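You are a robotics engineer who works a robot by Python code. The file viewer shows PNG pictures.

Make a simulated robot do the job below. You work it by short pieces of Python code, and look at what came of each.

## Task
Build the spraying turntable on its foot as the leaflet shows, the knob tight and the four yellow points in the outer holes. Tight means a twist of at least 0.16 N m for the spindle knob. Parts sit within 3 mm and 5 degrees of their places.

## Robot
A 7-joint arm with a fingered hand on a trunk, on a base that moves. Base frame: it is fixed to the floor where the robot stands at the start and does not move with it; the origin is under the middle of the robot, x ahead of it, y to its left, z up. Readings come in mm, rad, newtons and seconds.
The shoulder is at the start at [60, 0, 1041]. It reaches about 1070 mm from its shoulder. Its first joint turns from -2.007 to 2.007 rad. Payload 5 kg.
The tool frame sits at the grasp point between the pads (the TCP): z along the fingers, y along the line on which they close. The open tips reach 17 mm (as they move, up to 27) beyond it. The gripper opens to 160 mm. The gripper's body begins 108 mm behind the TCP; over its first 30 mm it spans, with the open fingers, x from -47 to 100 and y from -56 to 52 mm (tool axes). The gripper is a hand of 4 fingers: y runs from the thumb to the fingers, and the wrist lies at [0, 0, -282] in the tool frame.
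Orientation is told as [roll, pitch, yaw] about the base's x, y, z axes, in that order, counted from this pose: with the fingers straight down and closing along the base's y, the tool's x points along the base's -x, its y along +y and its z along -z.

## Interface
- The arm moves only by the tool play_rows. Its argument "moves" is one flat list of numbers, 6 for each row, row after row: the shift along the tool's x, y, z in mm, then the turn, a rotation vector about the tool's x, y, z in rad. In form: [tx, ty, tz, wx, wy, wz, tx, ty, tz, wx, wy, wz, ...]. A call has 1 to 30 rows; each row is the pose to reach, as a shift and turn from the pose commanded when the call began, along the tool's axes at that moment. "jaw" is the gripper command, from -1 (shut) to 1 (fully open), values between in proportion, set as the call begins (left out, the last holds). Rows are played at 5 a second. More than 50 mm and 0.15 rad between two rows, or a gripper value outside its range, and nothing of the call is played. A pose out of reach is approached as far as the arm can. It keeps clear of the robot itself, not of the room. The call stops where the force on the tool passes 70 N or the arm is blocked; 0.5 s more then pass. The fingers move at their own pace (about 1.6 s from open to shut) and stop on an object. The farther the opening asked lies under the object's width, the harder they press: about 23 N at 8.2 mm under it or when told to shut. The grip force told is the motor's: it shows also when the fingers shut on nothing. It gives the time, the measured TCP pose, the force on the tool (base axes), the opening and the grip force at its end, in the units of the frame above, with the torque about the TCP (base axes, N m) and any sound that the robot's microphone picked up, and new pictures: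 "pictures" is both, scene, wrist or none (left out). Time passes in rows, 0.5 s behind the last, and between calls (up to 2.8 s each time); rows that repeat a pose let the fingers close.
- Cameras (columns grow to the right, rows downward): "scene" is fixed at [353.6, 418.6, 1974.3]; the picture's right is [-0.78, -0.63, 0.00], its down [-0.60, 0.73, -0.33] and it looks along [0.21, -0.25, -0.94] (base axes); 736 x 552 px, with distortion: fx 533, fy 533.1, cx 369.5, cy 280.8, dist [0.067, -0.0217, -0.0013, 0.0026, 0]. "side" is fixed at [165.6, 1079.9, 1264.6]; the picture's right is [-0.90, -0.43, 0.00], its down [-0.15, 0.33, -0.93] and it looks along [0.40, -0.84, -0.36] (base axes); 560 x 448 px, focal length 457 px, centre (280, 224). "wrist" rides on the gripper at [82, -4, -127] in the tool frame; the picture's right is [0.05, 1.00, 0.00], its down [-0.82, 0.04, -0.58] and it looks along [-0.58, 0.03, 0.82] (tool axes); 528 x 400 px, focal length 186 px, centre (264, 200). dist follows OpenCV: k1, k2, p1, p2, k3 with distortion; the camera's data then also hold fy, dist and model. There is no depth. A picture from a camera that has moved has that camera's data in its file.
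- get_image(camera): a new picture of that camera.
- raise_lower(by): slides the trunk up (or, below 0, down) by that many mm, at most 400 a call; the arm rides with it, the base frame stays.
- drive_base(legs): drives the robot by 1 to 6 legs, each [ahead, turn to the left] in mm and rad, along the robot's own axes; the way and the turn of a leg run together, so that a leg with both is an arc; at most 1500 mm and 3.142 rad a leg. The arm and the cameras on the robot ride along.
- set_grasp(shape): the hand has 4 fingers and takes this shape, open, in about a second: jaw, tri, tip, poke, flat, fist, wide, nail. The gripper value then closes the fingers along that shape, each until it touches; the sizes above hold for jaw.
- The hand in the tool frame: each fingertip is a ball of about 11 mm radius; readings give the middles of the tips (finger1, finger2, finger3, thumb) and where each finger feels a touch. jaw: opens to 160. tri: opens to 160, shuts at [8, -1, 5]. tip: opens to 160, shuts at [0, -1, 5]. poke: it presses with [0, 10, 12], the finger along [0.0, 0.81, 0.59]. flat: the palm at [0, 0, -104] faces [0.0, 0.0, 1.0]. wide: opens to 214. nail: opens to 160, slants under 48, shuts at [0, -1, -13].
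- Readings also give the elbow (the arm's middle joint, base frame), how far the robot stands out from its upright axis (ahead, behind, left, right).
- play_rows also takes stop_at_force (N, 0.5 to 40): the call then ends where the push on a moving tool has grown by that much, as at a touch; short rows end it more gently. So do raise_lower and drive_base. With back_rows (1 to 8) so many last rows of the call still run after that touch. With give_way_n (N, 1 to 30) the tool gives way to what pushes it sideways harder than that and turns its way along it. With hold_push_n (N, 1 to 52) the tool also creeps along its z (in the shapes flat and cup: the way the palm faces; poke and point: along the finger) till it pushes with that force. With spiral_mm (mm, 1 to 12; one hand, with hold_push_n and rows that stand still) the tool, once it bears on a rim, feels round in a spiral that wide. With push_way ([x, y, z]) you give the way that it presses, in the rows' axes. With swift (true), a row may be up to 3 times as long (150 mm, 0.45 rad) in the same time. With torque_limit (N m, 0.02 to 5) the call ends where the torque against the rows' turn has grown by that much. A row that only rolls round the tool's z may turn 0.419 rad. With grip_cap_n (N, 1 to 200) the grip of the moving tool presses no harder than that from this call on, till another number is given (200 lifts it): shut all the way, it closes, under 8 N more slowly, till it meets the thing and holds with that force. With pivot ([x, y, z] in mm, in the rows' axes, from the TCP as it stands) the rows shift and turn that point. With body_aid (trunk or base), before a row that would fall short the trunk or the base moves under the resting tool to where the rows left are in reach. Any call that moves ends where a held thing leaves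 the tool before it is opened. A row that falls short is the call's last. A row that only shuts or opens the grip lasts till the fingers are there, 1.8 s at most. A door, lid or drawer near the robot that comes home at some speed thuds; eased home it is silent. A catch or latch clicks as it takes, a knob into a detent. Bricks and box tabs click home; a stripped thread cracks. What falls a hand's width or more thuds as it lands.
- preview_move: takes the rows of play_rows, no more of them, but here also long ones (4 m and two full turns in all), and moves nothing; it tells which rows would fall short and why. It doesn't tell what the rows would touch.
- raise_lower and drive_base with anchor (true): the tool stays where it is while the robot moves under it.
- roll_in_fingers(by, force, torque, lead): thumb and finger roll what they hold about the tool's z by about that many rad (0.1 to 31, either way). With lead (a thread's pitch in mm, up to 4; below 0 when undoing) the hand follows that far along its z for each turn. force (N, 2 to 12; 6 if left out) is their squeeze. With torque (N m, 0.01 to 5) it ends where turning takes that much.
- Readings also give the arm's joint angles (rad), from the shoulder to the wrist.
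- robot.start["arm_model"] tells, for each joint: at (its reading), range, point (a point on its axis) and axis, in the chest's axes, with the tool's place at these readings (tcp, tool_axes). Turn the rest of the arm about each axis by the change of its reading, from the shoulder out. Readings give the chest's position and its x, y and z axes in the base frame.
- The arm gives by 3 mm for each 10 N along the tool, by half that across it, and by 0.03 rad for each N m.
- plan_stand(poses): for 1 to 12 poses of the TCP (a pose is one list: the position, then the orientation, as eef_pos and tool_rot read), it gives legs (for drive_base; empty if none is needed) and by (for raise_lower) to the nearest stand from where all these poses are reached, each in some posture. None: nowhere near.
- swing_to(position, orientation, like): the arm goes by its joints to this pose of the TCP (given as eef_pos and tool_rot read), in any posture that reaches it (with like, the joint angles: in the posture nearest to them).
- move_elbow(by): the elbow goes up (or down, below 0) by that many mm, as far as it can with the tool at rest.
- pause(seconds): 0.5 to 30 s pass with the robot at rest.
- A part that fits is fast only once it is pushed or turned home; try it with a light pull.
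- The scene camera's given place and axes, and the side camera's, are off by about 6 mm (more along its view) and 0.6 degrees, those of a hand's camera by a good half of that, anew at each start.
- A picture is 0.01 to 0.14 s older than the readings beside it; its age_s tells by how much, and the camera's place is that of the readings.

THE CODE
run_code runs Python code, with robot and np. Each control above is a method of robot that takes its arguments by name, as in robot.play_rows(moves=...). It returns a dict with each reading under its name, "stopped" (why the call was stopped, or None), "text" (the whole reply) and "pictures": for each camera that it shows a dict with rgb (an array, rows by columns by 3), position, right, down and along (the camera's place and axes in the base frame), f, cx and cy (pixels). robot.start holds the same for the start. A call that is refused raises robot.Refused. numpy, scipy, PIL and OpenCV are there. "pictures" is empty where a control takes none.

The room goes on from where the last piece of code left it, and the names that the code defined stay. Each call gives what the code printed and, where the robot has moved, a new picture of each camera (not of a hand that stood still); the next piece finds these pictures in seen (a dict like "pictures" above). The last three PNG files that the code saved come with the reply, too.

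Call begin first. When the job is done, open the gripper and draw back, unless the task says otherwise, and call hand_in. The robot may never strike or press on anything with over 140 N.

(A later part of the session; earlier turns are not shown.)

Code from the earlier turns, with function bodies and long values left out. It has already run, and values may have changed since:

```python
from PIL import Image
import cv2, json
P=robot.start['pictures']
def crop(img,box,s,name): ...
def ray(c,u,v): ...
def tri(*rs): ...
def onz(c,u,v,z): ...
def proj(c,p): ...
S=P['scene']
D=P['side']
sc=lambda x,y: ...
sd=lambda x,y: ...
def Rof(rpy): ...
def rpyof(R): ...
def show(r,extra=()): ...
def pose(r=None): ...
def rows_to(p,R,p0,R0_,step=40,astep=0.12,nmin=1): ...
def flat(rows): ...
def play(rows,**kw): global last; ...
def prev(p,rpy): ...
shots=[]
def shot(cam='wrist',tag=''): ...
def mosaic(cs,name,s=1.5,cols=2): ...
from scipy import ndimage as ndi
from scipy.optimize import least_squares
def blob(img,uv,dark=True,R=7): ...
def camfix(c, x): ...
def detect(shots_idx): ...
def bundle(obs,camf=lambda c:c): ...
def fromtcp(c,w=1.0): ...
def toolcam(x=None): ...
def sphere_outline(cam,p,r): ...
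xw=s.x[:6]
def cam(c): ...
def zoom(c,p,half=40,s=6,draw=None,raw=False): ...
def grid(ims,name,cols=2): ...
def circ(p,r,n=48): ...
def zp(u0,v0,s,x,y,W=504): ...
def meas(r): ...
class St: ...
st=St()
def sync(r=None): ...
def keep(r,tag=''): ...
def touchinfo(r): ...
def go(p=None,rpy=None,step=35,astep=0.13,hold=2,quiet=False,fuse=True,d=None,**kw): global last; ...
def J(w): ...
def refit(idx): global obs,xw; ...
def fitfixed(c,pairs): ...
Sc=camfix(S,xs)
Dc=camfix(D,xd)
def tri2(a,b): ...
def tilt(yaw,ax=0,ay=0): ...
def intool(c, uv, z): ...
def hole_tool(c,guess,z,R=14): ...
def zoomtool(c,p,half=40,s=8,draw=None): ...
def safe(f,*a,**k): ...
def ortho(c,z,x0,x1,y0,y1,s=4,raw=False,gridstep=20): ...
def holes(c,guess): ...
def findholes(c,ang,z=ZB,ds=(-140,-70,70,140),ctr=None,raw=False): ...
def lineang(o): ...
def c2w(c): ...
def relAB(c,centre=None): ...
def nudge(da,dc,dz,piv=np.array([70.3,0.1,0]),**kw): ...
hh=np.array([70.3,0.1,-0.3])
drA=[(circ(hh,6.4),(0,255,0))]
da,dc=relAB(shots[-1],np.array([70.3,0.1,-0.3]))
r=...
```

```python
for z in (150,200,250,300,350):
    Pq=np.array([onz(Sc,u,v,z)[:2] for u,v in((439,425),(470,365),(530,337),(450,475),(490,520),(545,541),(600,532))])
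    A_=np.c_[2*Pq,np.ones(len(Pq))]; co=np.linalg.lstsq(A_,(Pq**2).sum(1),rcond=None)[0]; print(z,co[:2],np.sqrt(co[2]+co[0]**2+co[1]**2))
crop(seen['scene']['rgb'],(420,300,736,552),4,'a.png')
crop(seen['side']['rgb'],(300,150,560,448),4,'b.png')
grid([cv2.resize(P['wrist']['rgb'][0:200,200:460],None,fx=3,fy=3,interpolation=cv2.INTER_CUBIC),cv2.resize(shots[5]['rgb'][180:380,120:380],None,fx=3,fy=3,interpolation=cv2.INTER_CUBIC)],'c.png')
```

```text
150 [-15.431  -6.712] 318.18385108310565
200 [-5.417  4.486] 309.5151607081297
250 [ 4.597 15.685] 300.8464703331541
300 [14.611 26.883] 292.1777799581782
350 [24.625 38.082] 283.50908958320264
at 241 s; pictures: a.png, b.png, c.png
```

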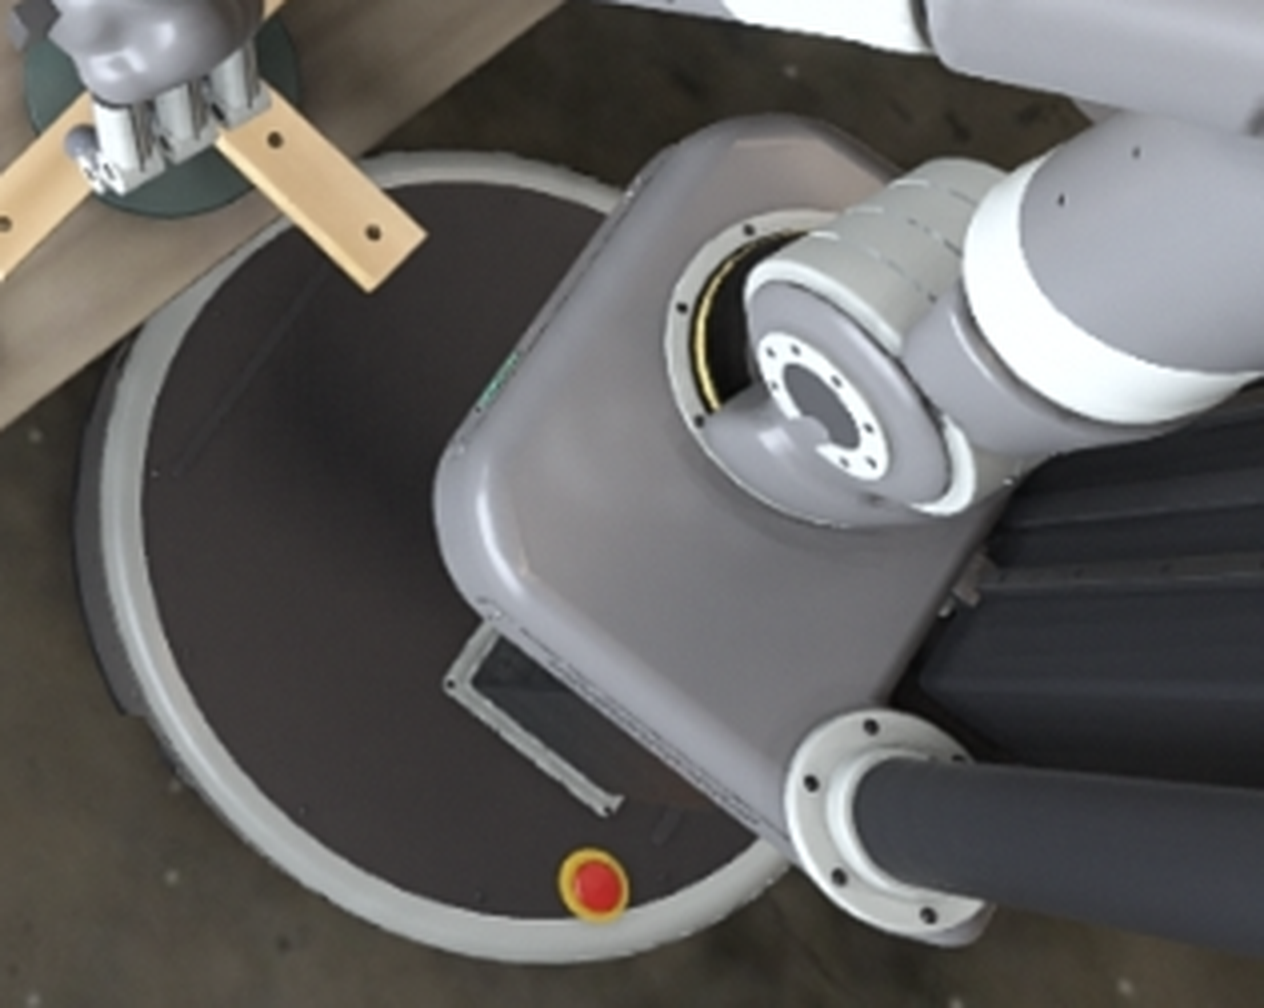

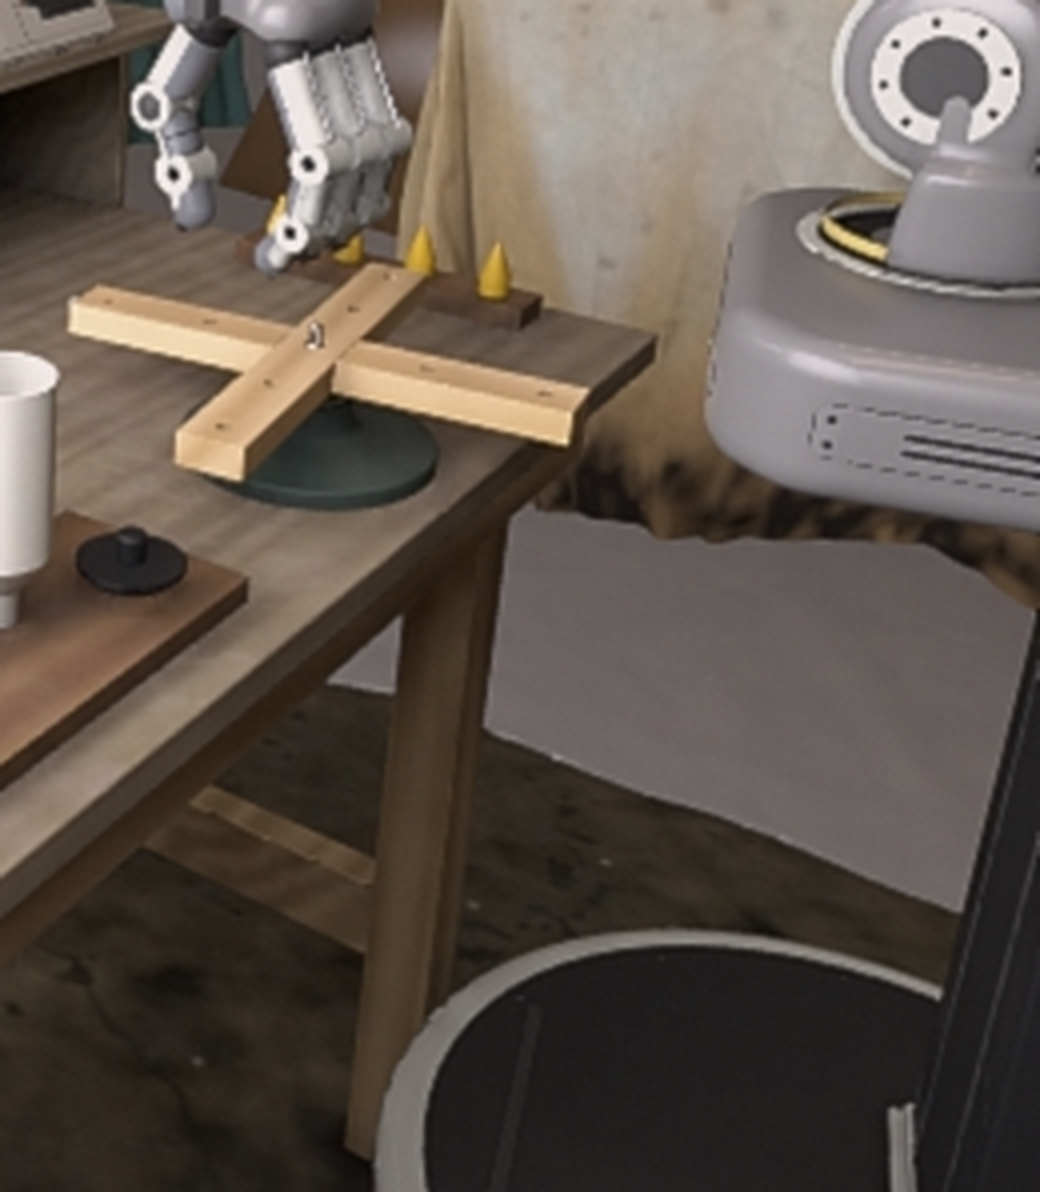

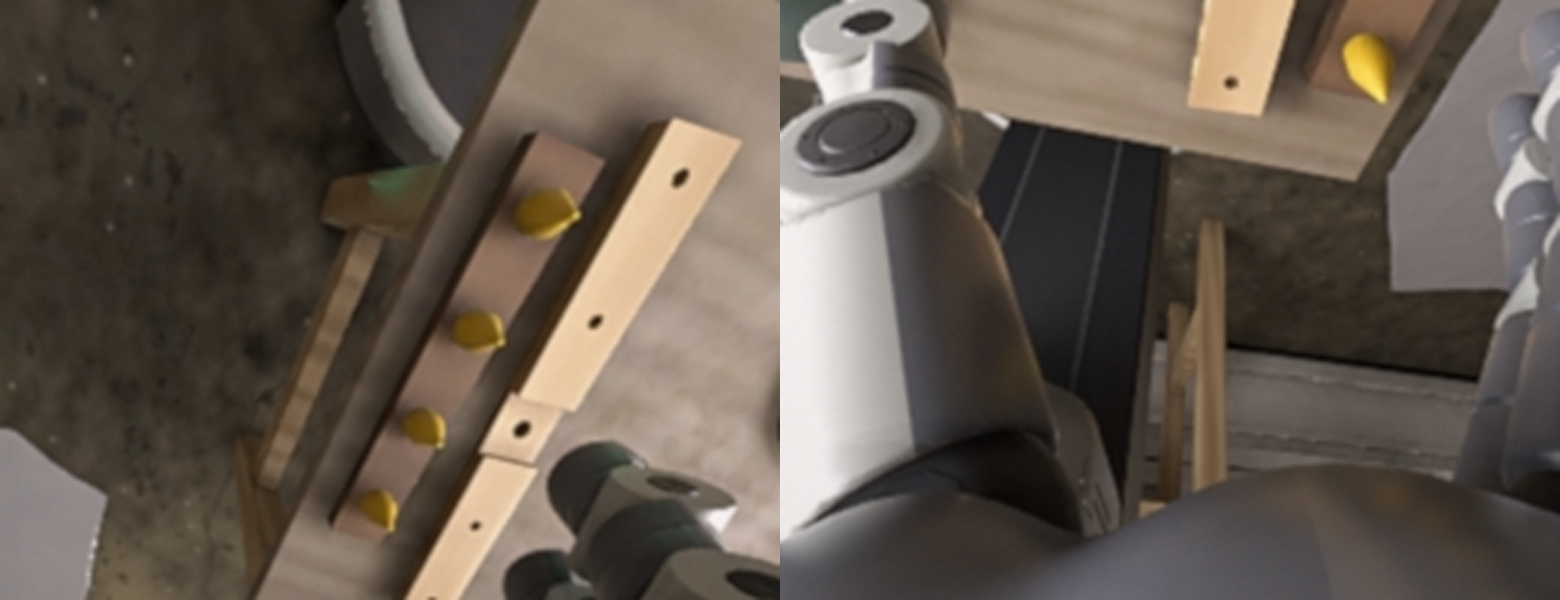

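```python
w0=dict(P['wrist']); w0=camfix(w0,xw)
print('leg foot',[onz(w0,200+u/3,v/3,0).round() for u,v in((332,182),(322,217))], onz(Dc,300+347/4,150+1148/4,0).round(),onz(Dc,300+375/4,150+1163/4,0).round())
print('leg edges at z600',[ [onz(Dc,300+u/4,150+v/4,z).round() for z in (500,550,600)] for u,v in((402,620),(468,620),(497,620))])
print('behind',onz(cam(shots[5]),120+430/3,180+222/3,0).round(), onz(cam(shots[5]),120+600/3,180+365/3,0).round())
print('bumper',[onz(Sc,420+u/4,300+v/4,z).round() for u,v in((76,520),(120,710)) for z in (80,150)])
print('trunk bottom',[onz(Dc,300+800/4,150+495/4,z).round() for z in (840,860,880)])
# look around with existing shots
mosaic([shots[5],shots[6],shots[7],shots[-1]],'a.png',1.5)
```

```text
leg foot [array([ 284., -224.,    0.]), array([ 332., -231.,    0.])] [ 342. -183.    0.] [ 317. -178.    0.]
leg edges at z600 [[array([ 355., -236.,  500.]), array([ 343., -150.,  550.]), array([330., -65., 600.])], [array([ 307., -259.,  500.]), array([ 298., -172.,  550.]), array([289., -85., 600.])], [array([ 286., -269.,  500.]), array([ 278., -181.,  550.]), array([270., -94., 600.])]]
behind [-797. -162.    0.] [-1598.  -771.     0.]
bumper [array([239., 183.,  80.]), array([243., 191., 150.]), array([121., 281.,  80.]), array([129., 286., 150.])]
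trunk bottom [array([112., 135., 840.]), array([115., 179., 860.]), array([117., 223., 880.])]
at 241 s; pictures: a.png
```

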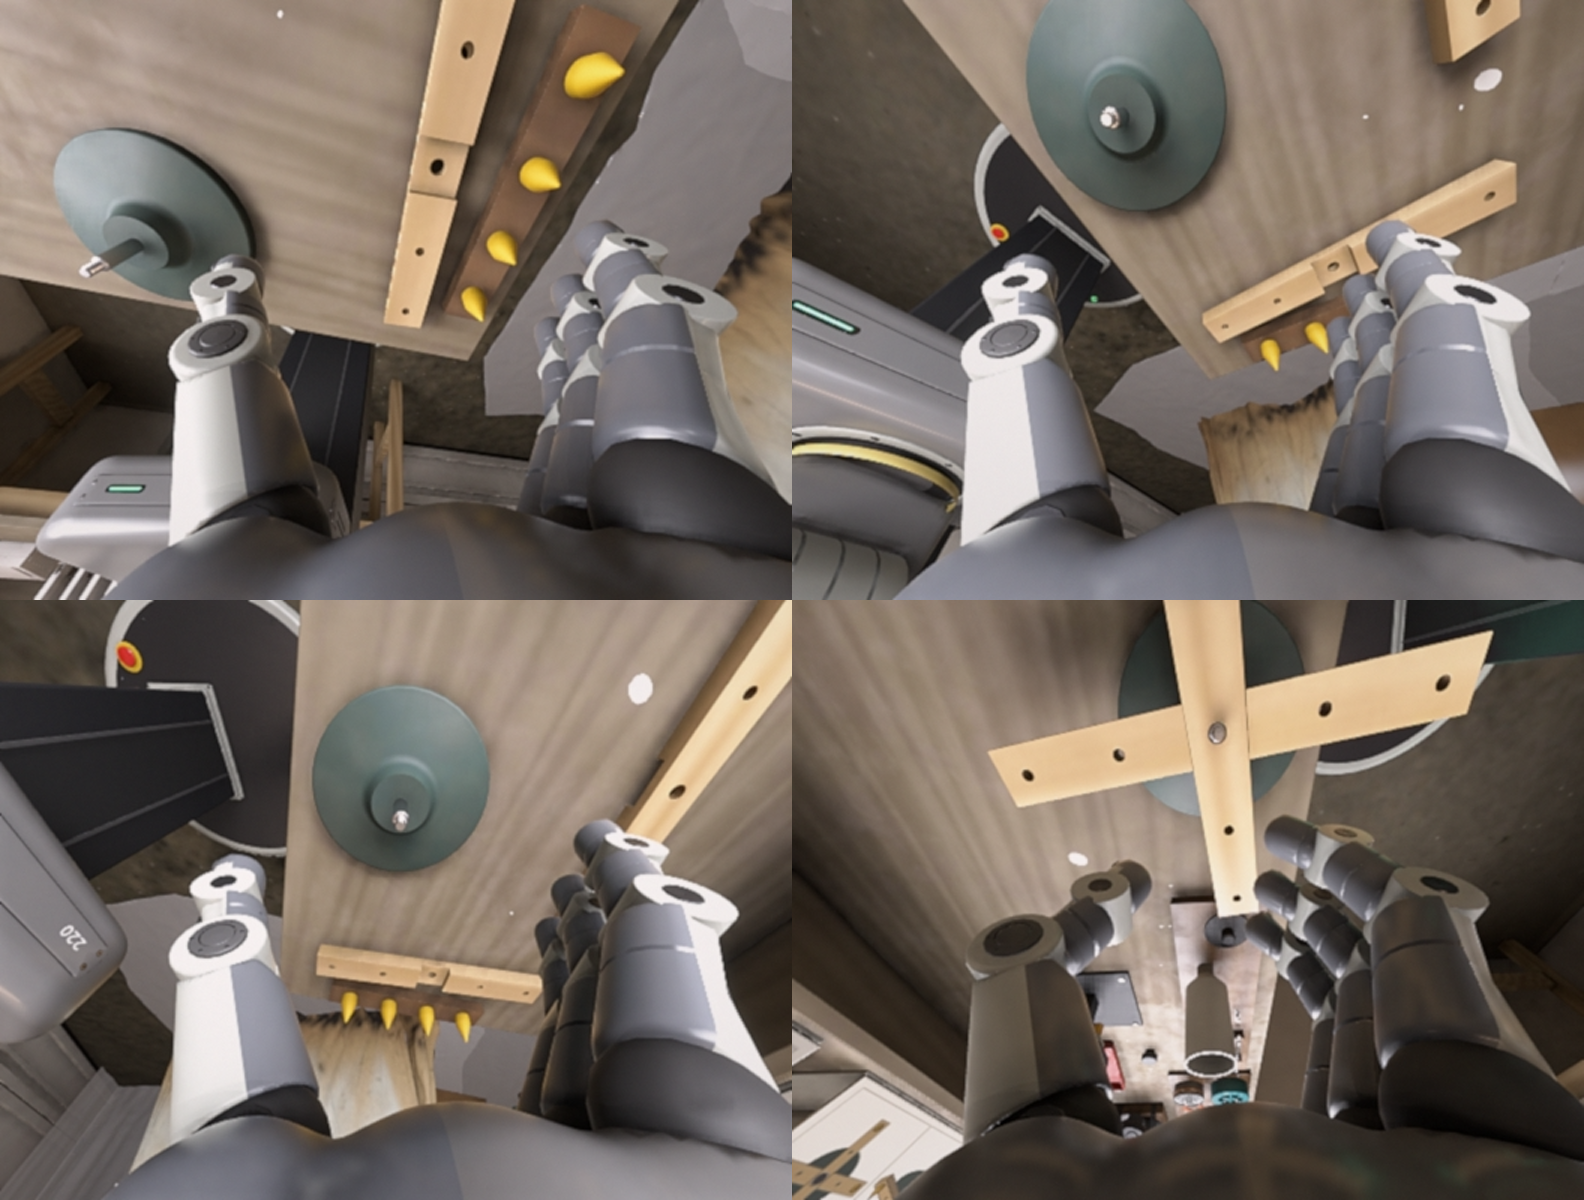

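```python
go([400,60,990],tilt(0.3),step=25)
last=robot.raise_lower(by=100); show(last,['robot x, y, heading','chest position'])
last=robot.drive_base(legs=[[-60,0]],stop_at_force=10); show(last,['robot x, y, heading'])
assert not last['stopped']
last=robot.drive_base(legs=[[0,1.17],[225,0]]); show(last,['robot x, y, heading','stands out'])
```

```text
t 242.7 meas [400.8  58.8 990.6] [-0.001 -0.002  0.299] F [0.4, 0.3, -0.2] T [-0.02, -0.04, -0.02] w 54.9 ff 0.1 stop None {'mean force': [-0.16, -0.55, 0.8], "joints allow a turn about the tool's z of": [5.236, -0.873]}
t 244.5 pos [399.0, 59.2, 1089.9] rot [-0.001, 0.0, 0.297] F [0.7, -0.3, -0.2] T [0.01, -0.02, -0.03] w 54.9 ff 0.1 stop None
   robot x, y, heading [3.5, 2.2, 0.0]
   chest position [-0.6, -0.3, 1140.6]
t 246.2 pos [340.2, 58.1, 1090.3] rot [-0.001, -0.002, 0.297] F [-1.2, -0.2, -0.4] T [-0.01, 0.0, -0.01] w 54.9 ff 0.0 stop None
   robot x, y, heading [-64.3, 1.2, -0.004]
t 251.3 pos [124.9, 598.9, 1089.0] rot [-0.003, 0.0, 1.476] F [-0.3, 0.0, 0.7] T [0.01, -0.04, 0.0] w 54.9 ff 0.1 stop None
   robot x, y, heading [24.8, 209.5, 1.18]
   stands out [456.0, 302.0, 345.0, 345.0]
at 251 s; pictures: scene, wrist, side
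```

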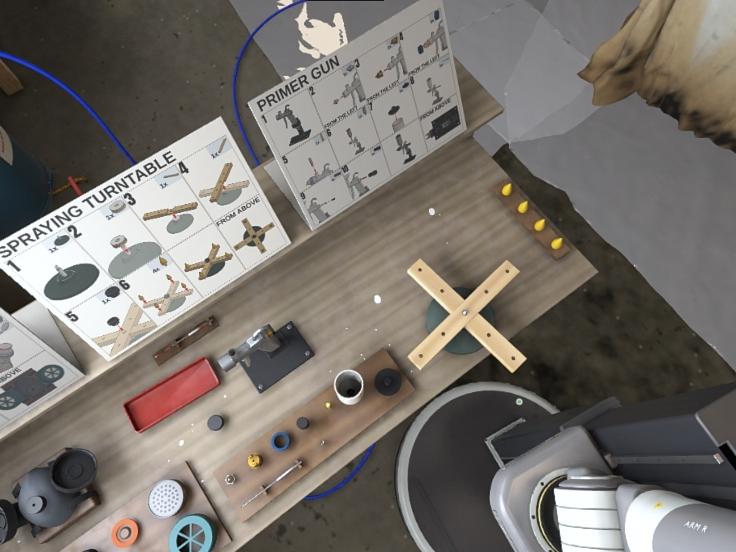

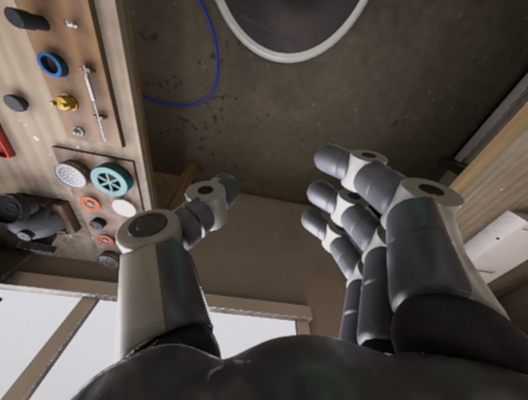

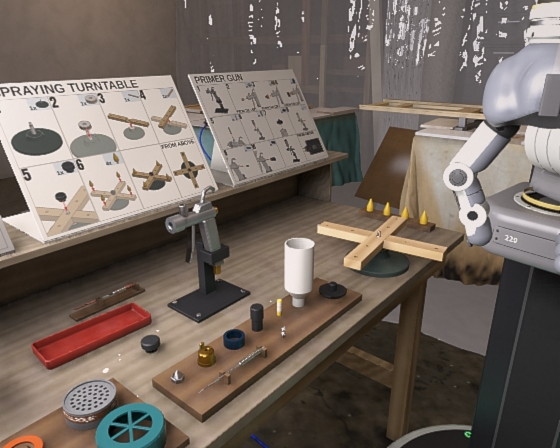

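```python
last=robot.drive_base(legs=[[0,-1.05]]); show(last,['robot x, y, heading','stands out','chest position','joint angles'])
sync()
for yaw in (-0.25,0,0.3,1.3):
    print(yaw,prev([667,559,783],tilt(yaw))[:150])
```

```text
t 254.2 pos [416.3, 313.2, 1089.9] rot [0.001, -0.003, 0.417] F [-0.8, 0.0, -0.4] T [-0.01, -0.02, 0.03] w 54.9 ff 0.1 stop None
   robot x, y, heading [25.5, 207.0, 0.123]
   stands out [457.0, 302.0, 345.0, 345.0]
   chest position [27.5, 208.7, 1139.5]
   joint angles [0.476, -0.182, 0.585, 2.227, -0.234, 1.257, -2.171]
-0.25 every row is in reach
fingertips at the last pose, as now bent (base frame): [[648.0, 603.0, 775.0], [677.0, 595.0, 776.0], [706.0, 589.0, 775.0], [65
0 every row is in reach
fingertips at the last pose, as now bent (base frame): [[637.0, 596.0, 775.0], [667.0, 596.0, 776.0], [697.0, 597.0, 775.0], [66
0.3 every row is in reach
fingertips at the last pose, as now bent (base frame): [[627.0, 586.0, 775.0], [656.0, 595.0, 776.0], [684.0, 604.0, 775.0], [67
1.3 every row is in reach
fingertips at the last pose, as now bent (base frame): [[623.0, 540.0, 775.0], [631.0, 568.0, 776.0], [638.0, 598.0, 775.0], [70
at 254 s; pictures: scene, wrist, side
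```

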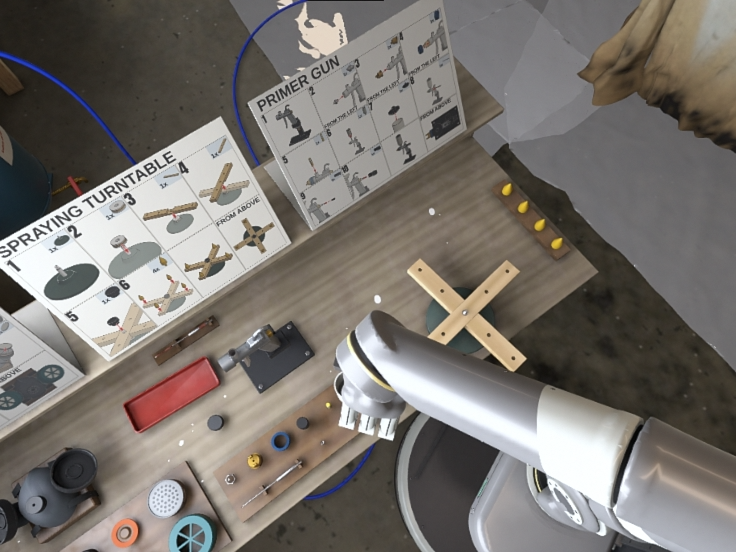

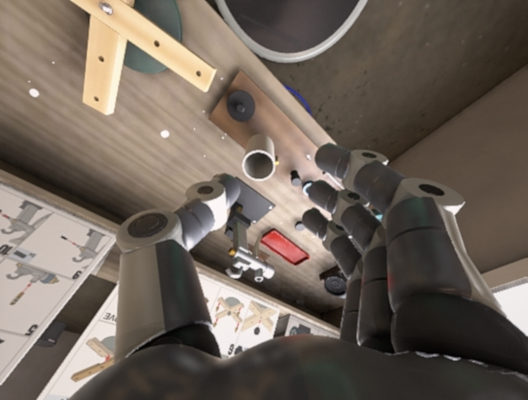

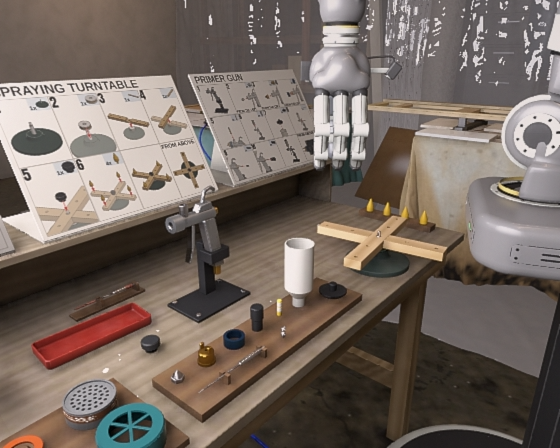

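```python
go([520,520,1060],tilt(0),step=30)
last=robot.set_grasp(shape='tip')
go([600,570,980],tilt(-0.47),step=25,jaw=J(56))
go([640,575,900],tilt(-0.47),step=15,stop_at_force=4)
print(last['joint angles'],last['elbow'])
K=np.array([667,559,781.8])
drK=lambda K:[(circ(K,16),(255,0,0)),(circ([K[0],K[1],760.3],11),(0,255,0))]
grid([zoom(shots[-2],K,30,10,drK(K)),zoom(shots[-1],K,30,10,drK(K))],'b.png',2)
```

```text
t 256.4 meas [ 520.7  519.5 1059.8] [-0.004  0.     0.   ] F [0.2, 0.0, -0.2] T [0.03, -0.04, 0.03] w 54.9 ff 0.0 stop None {'mean force': [0.07, 0.77, -0.49], "joints allow a turn about the tool's z of": [4.363, -2.094]}
t 259.2 meas [599.1 570.1 979.2] [ 0.001  0.001 -0.47 ] F [0.6, 0.3, 0.4] T [0.04, 0.0, 0.02] w 64.9 ff 5.5 stop None {'mean force': [0.38, 0.22, -0.25], "joints allow a turn about the tool's z of": [5.411, -2.618]}
t 263.4 meas [640.6 573.9 900. ] [ 0.     0.002 -0.469] F [0.7, 0.0, 0.3] T [0.0, -0.02, 0.06] w 55.7 ff 0.0 stop None {'mean force': [-0.01, 0.16, 0.03], "joints allow a turn about the tool's z of": [5.061, -2.443]}
[-0.154, 0.892, 0.497, 1.335, -0.778, 1.204, -0.588] [390.1, 319.1, 1354.7]
at 263 s; pictures: scene, wrist, side, b.png
```

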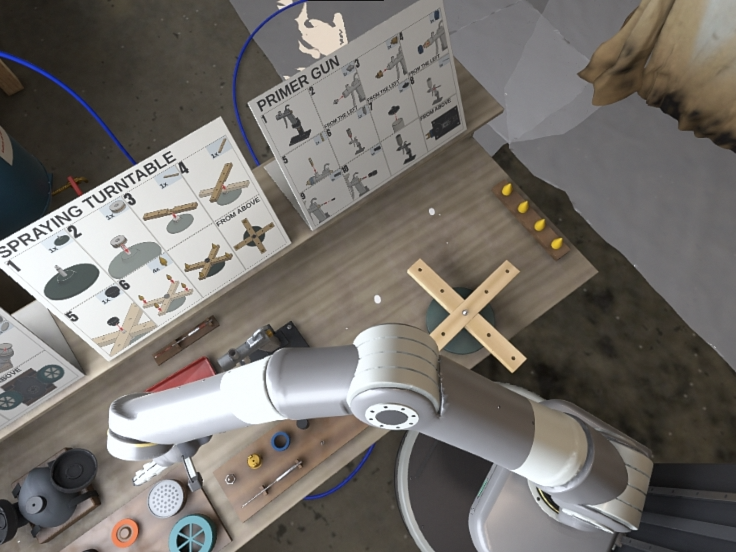

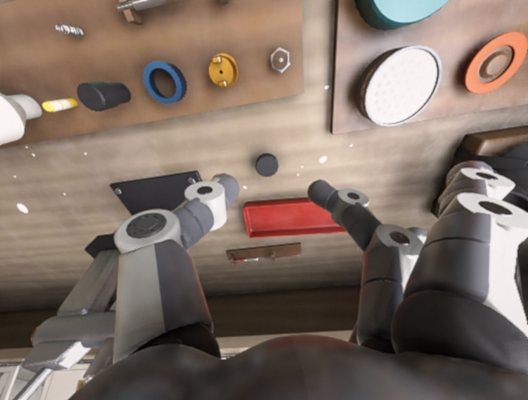

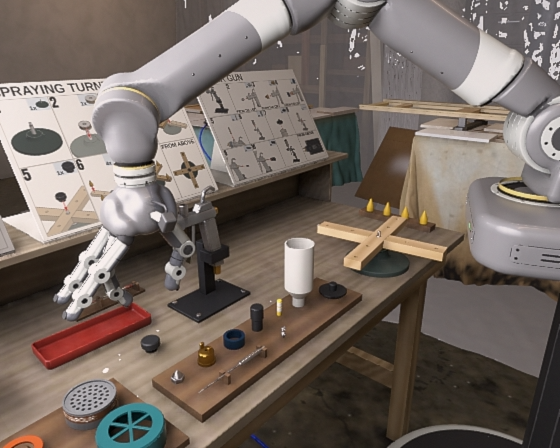

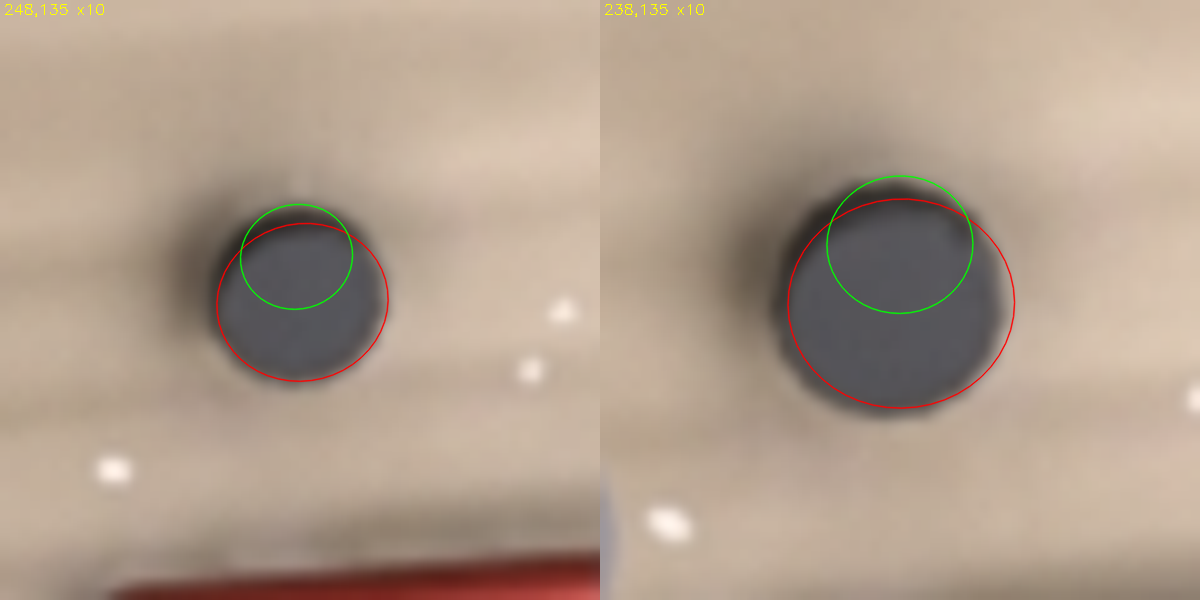

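```python
K=np.array([666.8,557.6,781.8]); Rt=tilt(-0.47)
g=K-Rt@np.array([0,-1.2,0])
go([g[0],g[1],850],Rt,step=15,stop_at_force=4)
go([g[0],g[1],812],Rt,step=10,stop_at_force=3)
drK=lambda K:[(circ(K,15),(255,0,0)),(circ(K-[0,0,2],17),(255,255,0)),(circ(K-[0,0,10],17),(0,0,255)),(circ([K[0],K[1],760.3],11),(0,255,0))]
Dc['rgb']=D['rgb']
grid([zoom(shots[-2],K,35,10,drK(K)),zoom(shots[-1],K,35,10,drK(K)),zoom(Dc,K-[0,0,8],17,20,drK(K),raw=True)[:680,:680].repeat(1,0)[np.minimum(np.arange(700),679)][:,np.minimum(np.arange(700),679)],zoom(shots[-1],K,35,10)],'b.png',2)
```

```text
t 266.4 meas [667.1 559.7 849.5] [-0.     0.002 -0.47 ] F [-0.5, -0.3, 0.3] T [-0.01, -0.03, 0.03] w 55.7 ff 0.1 stop None {'mean force': [-0.13, 0.32, -0.05], "joints allow a turn about the tool's z of": [4.887, -2.443]}
t 268.5 meas [668.1 558.6 810.5] [ 0.     0.    -0.468] F [-0.7, -0.1, -0.2] T [-0.01, 0.01, 0.01] w 55.7 ff 0.0 stop None {'mean force': [0.69, 0.02, 0.13], "joints allow a turn about the tool's z of": [4.712, -2.443]}
at 269 s; pictures: scene, wrist, side, b.png
```

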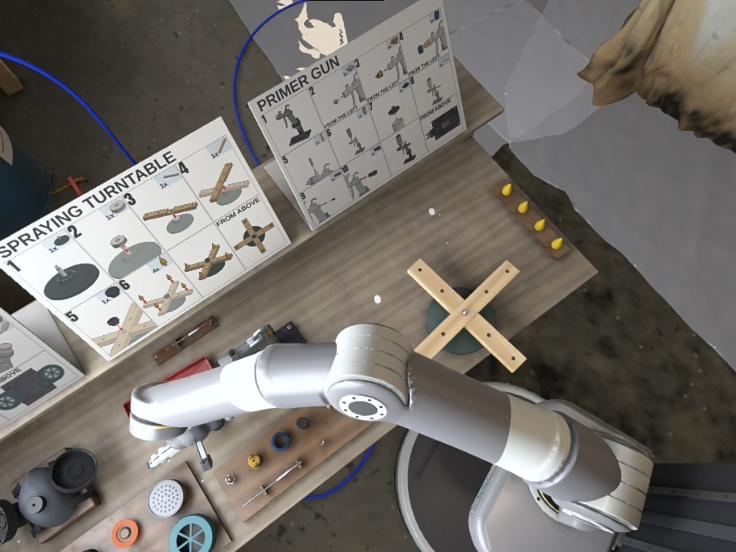

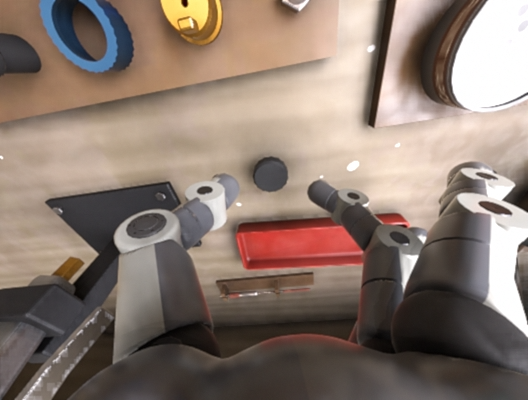

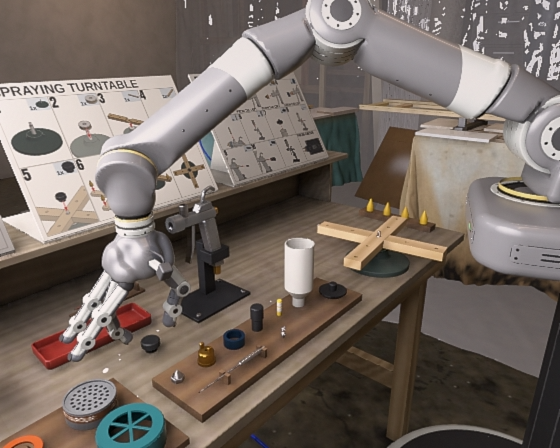

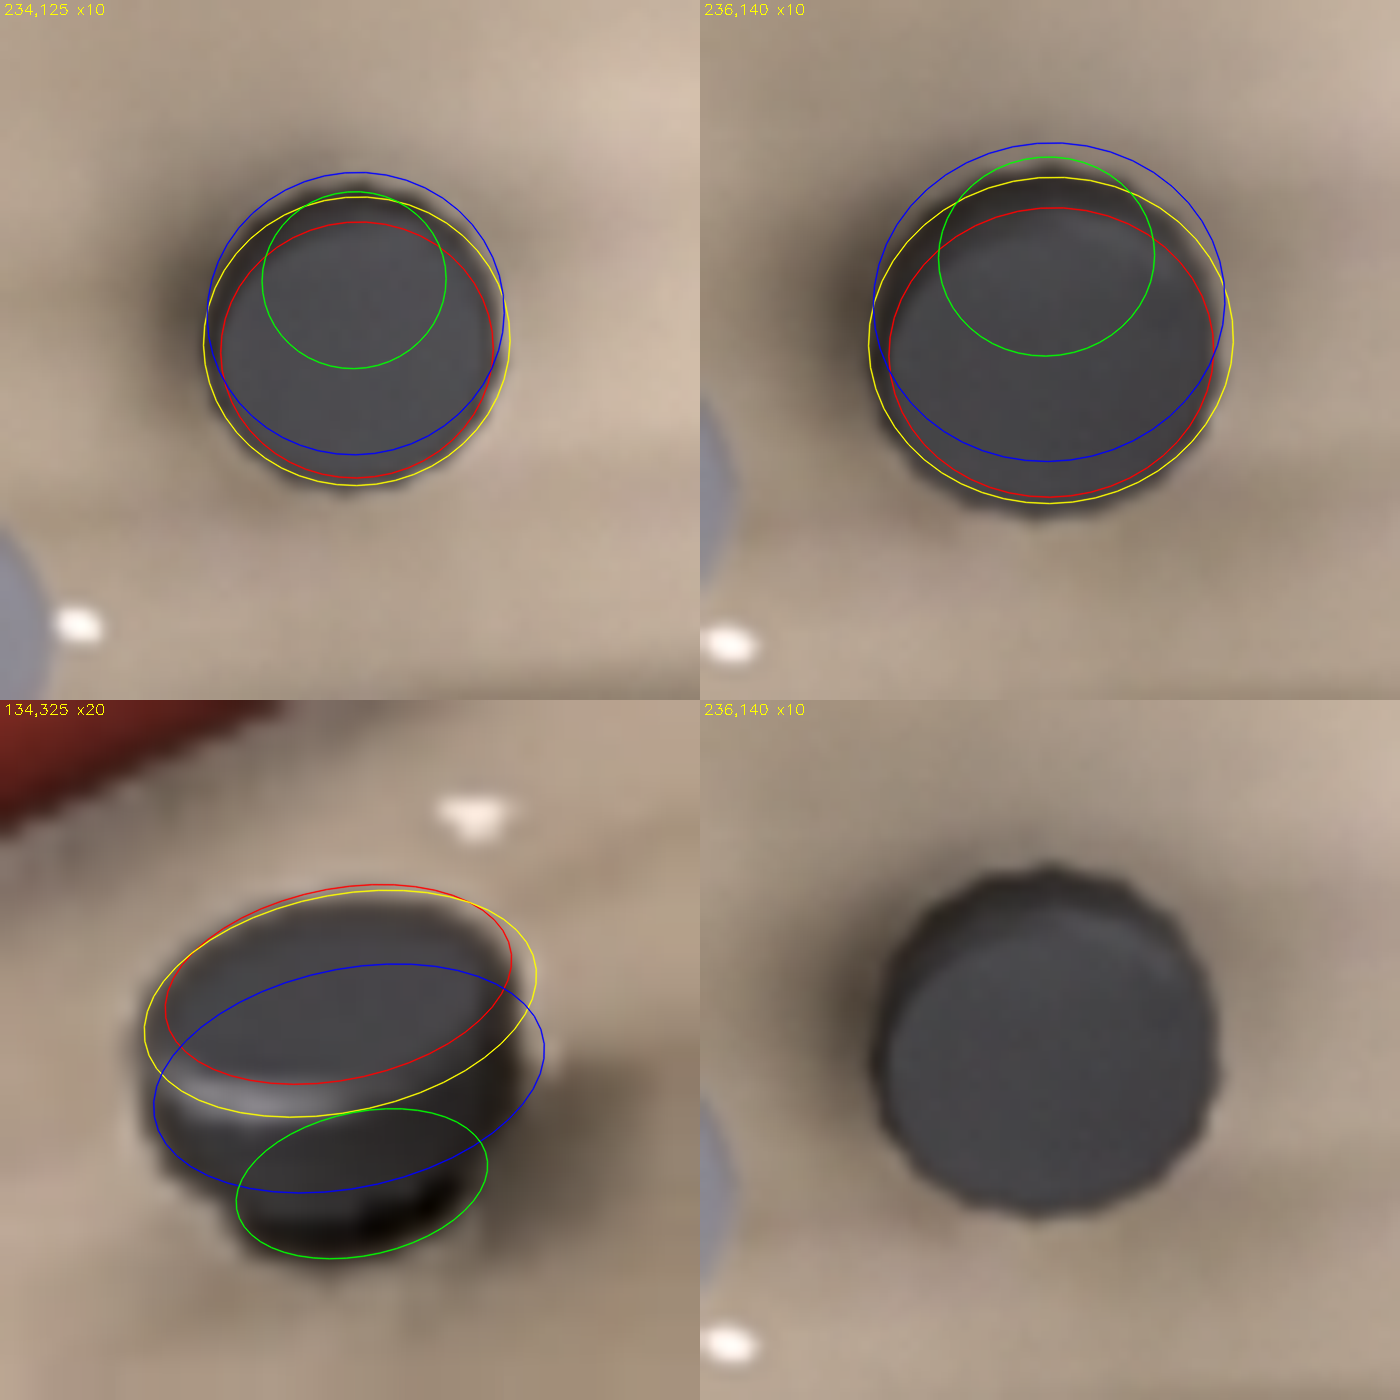

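```python
def fitknob(c,guess,z,r=16.3):
    # fit the silhouette of the dark head in the tool frame; returns x,y at tool depth z (head top)
    g=c['rgb'].astype(float).mean(2); tc=toolcam()
    def edge(p0):
        uv0=proj(tc,[p0[0],p0[1],z+5]); out=[]
        for t in np.linspace(0,2*np.pi,48,endpoint=False):
            d=np.array([np.cos(t),np.sin(t)]); rr=np.arange(10,34,0.25); q=uv0+rr[:,None]*d-0.5
            v=ndi.map_coordinates(g,[q[:,1],q[:,0]],order=1); gr=ndi.gaussian_filter1d(v,2,order=1); i=gr.argmax()
            if gr[i]>2: out.append(uv0+rr[i]*d)
        return np.array(out)
    E=edge(guess)
    def res(x):
        o=[]
        for e in E:
            ds=[np.linalg.norm(onz(tc,e[0],e[1],zz)[:2]-x[:2]) for zz in np.linspace(z+1.5,z+10,5)]
            o.append(min(ds)-x[2])
        return np.array(o)
    s=least_squares(res,np.r_[guess[:2],r],loss='cauchy',f_scale=0.3); return s.x,len(E),np.median(abs(s.fun))
print(fitknob(shots[-1],[0,-1],st.p[2]-780.5),st.p)
x,_,_=fitknob(shots[-1],[0,-1],st.p[2]-780.5)
go(d=st.R@np.array([x[0],x[1]+1.2,0])+[0,0,-22],step=5,stop_at_force=3)
x,n,e=fitknob(shots[-1],[0,-1],st.p[2]-780.5); print(x,n,e)
go(d=st.R@np.array([x[0],x[1]+1.2,0])+[0,0,-13],step=1.2,hold=0,stop_at_force=2.5)
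x,n,e=fitknob(shots[-1],[0,-1],st.p[2]-780.5); print(x,n,e)
drT=lambda x,z:[(circ([x[0],x[1],z+1.5],x[2]),(255,255,0)),(circ([x[0],x[1],z+10],x[2]),(0,0,255))]
grid([zoomtool(shots[-1],[0,0,3],60,8,drT(x,st.p[2]-780.5))],'b.png',1)
```

```text
(array([-2.542, -1.634, 16.796]), 48, np.float64(0.1520263949463505)) [667.502 558.663 811.709]
t 270.1 meas [669.4 557.7 790.5] [ 0.001  0.    -0.469] F [0.2, 0.3, 0.0] T [0.02, -0.02, 0.0] w 55.7 ff 0.1 stop None {'mean force': [-0.13, 0.13, 0.35], "joints allow a turn about the tool's z of": [4.712, -2.443]}
[ 0.166 -1.109 16.8  ] 46 0.15049574842347546
t 273.1 meas [670.  558.7 778.5] [ 0.002  0.001 -0.47 ] F [0.6, 0.6, 0.6] T [-0.02, -0.04, -0.03] w 56.1 ff 0.1 stop stopped in row 11: the force on the tool changed by as much as was asked; the commanded pose now lies on the row's line, as far along as the tool got {'touch': [None, [-0.3, 38.0, 18.7], None, None], "joints allow a turn about the tool's z of": [4.712, -2.618], 'stopped in row 11': "the force on the tool changed by as much as was asked; the commanded pose now lies on the row's line, as far along as the tool got"}
[ 0.949 -2.061 16.822] 47 0.17240560400234983
at 273 s; pictures: scene, wrist, side, b.png
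```

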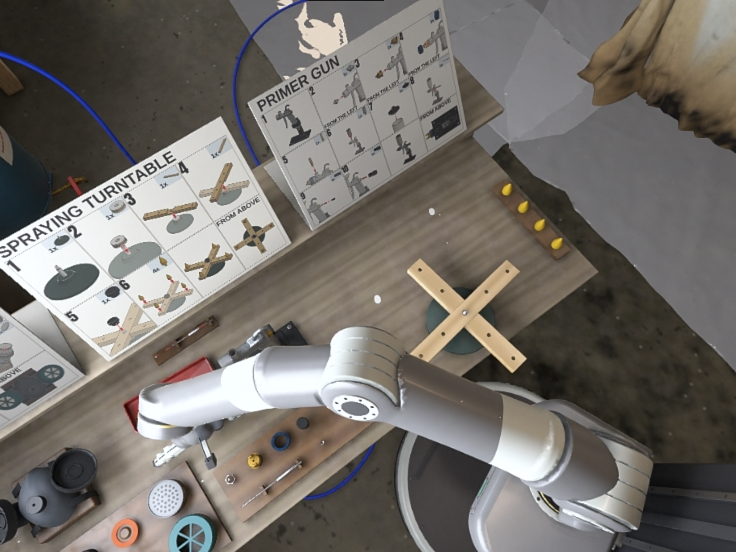

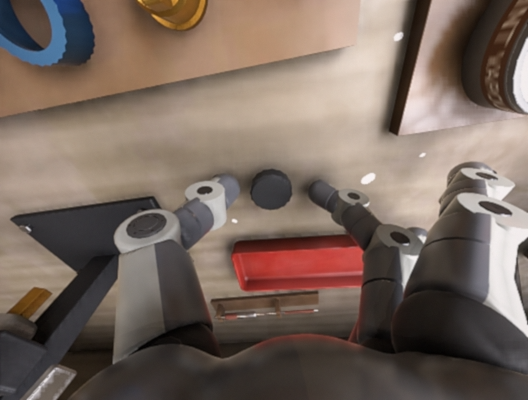

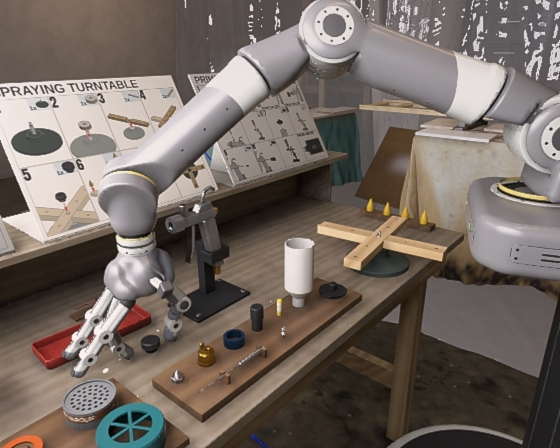

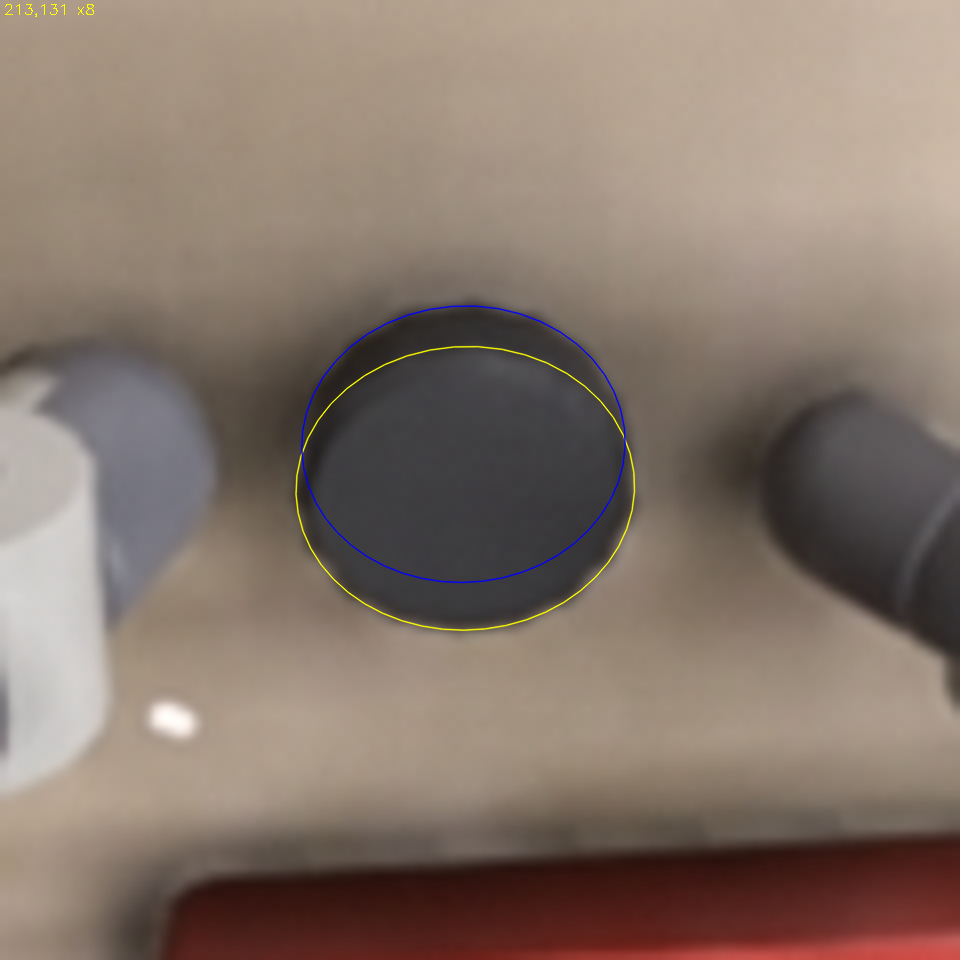

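```python
safe(go,d=st.R@np.array([0.7,-0.8,0])+[0,0,1.2],jaw=J(42),hold=3,fuse=False)
x,n,e=fitknob(shots[-1],[0,-1],-0.8); print(x,n,e)
r=safe(go,d=[0,0,0],jaw=-1,hold=7,grip_cap_n=12,fuse=False); print(r['fingertips'])
r=safe(go,d=[0,0,10],step=2.5); print(r['fingertips'])
grid([zoomtool(shots[i],[0,0,3],45,8,drT(x,-0.8)) for i in(-3,-2,-1)],'b.png',2)
```

```text
t 274.2 meas [669.2 557.2 780.3] [ 0.001  0.    -0.469] F [-0.4, -0.4, -0.1] T [0.0, 0.07, -0.01] w 41.7 ff 0.2 stop None {'mean force': [-0.17, 0.28, -0.12], "joints allow a turn about the tool's z of": [4.712, -2.443]}
[ 0.014 -0.952 16.855] 45 0.19227951926610842
t 276.4 meas [669.2 557.2 780.3] [ 0.001  0.    -0.469] F [-0.4, -0.7, 0.2] T [-0.04, 0.02, 0.0] w 28.9 ff 12.4 stop None {'mean force': [0.03, -0.08, -0.02], 'touch': [None, [-0.2, 16.4, 5.4], None, [0.1, -16.7, 3.4]], "joints allow a turn about the tool's z of": [4.712, -2.443]}
[[29.2, 101.7, 2.2], [0.0, 24.2, 5.8], [-29.1, 96.5, 2.4], [-0.6, -26.4, 5.0]]
t 277.7 meas [668.8 556.6 789.6] [ 0.     0.    -0.469] F [-0.3, -0.6, -0.5] T [0.0, 0.0, 0.0] w 28.9 ff 11.2 stop None {'mean force': [0.06, 0.05, -0.3], 'touch': [None, [-0.2, 16.6, 5.7], None, [0.8, -16.2, 4.3]], "joints allow a turn about the tool's z of": [4.712, -2.443]}
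[[29.2, 101.7, 2.2], [0.0, 24.2, 5.8], [-30.3, 94.0, 3.5], [-0.6, -26.4, 5.0]]
at 278 s; pictures: scene, wrist, side, b.png
```

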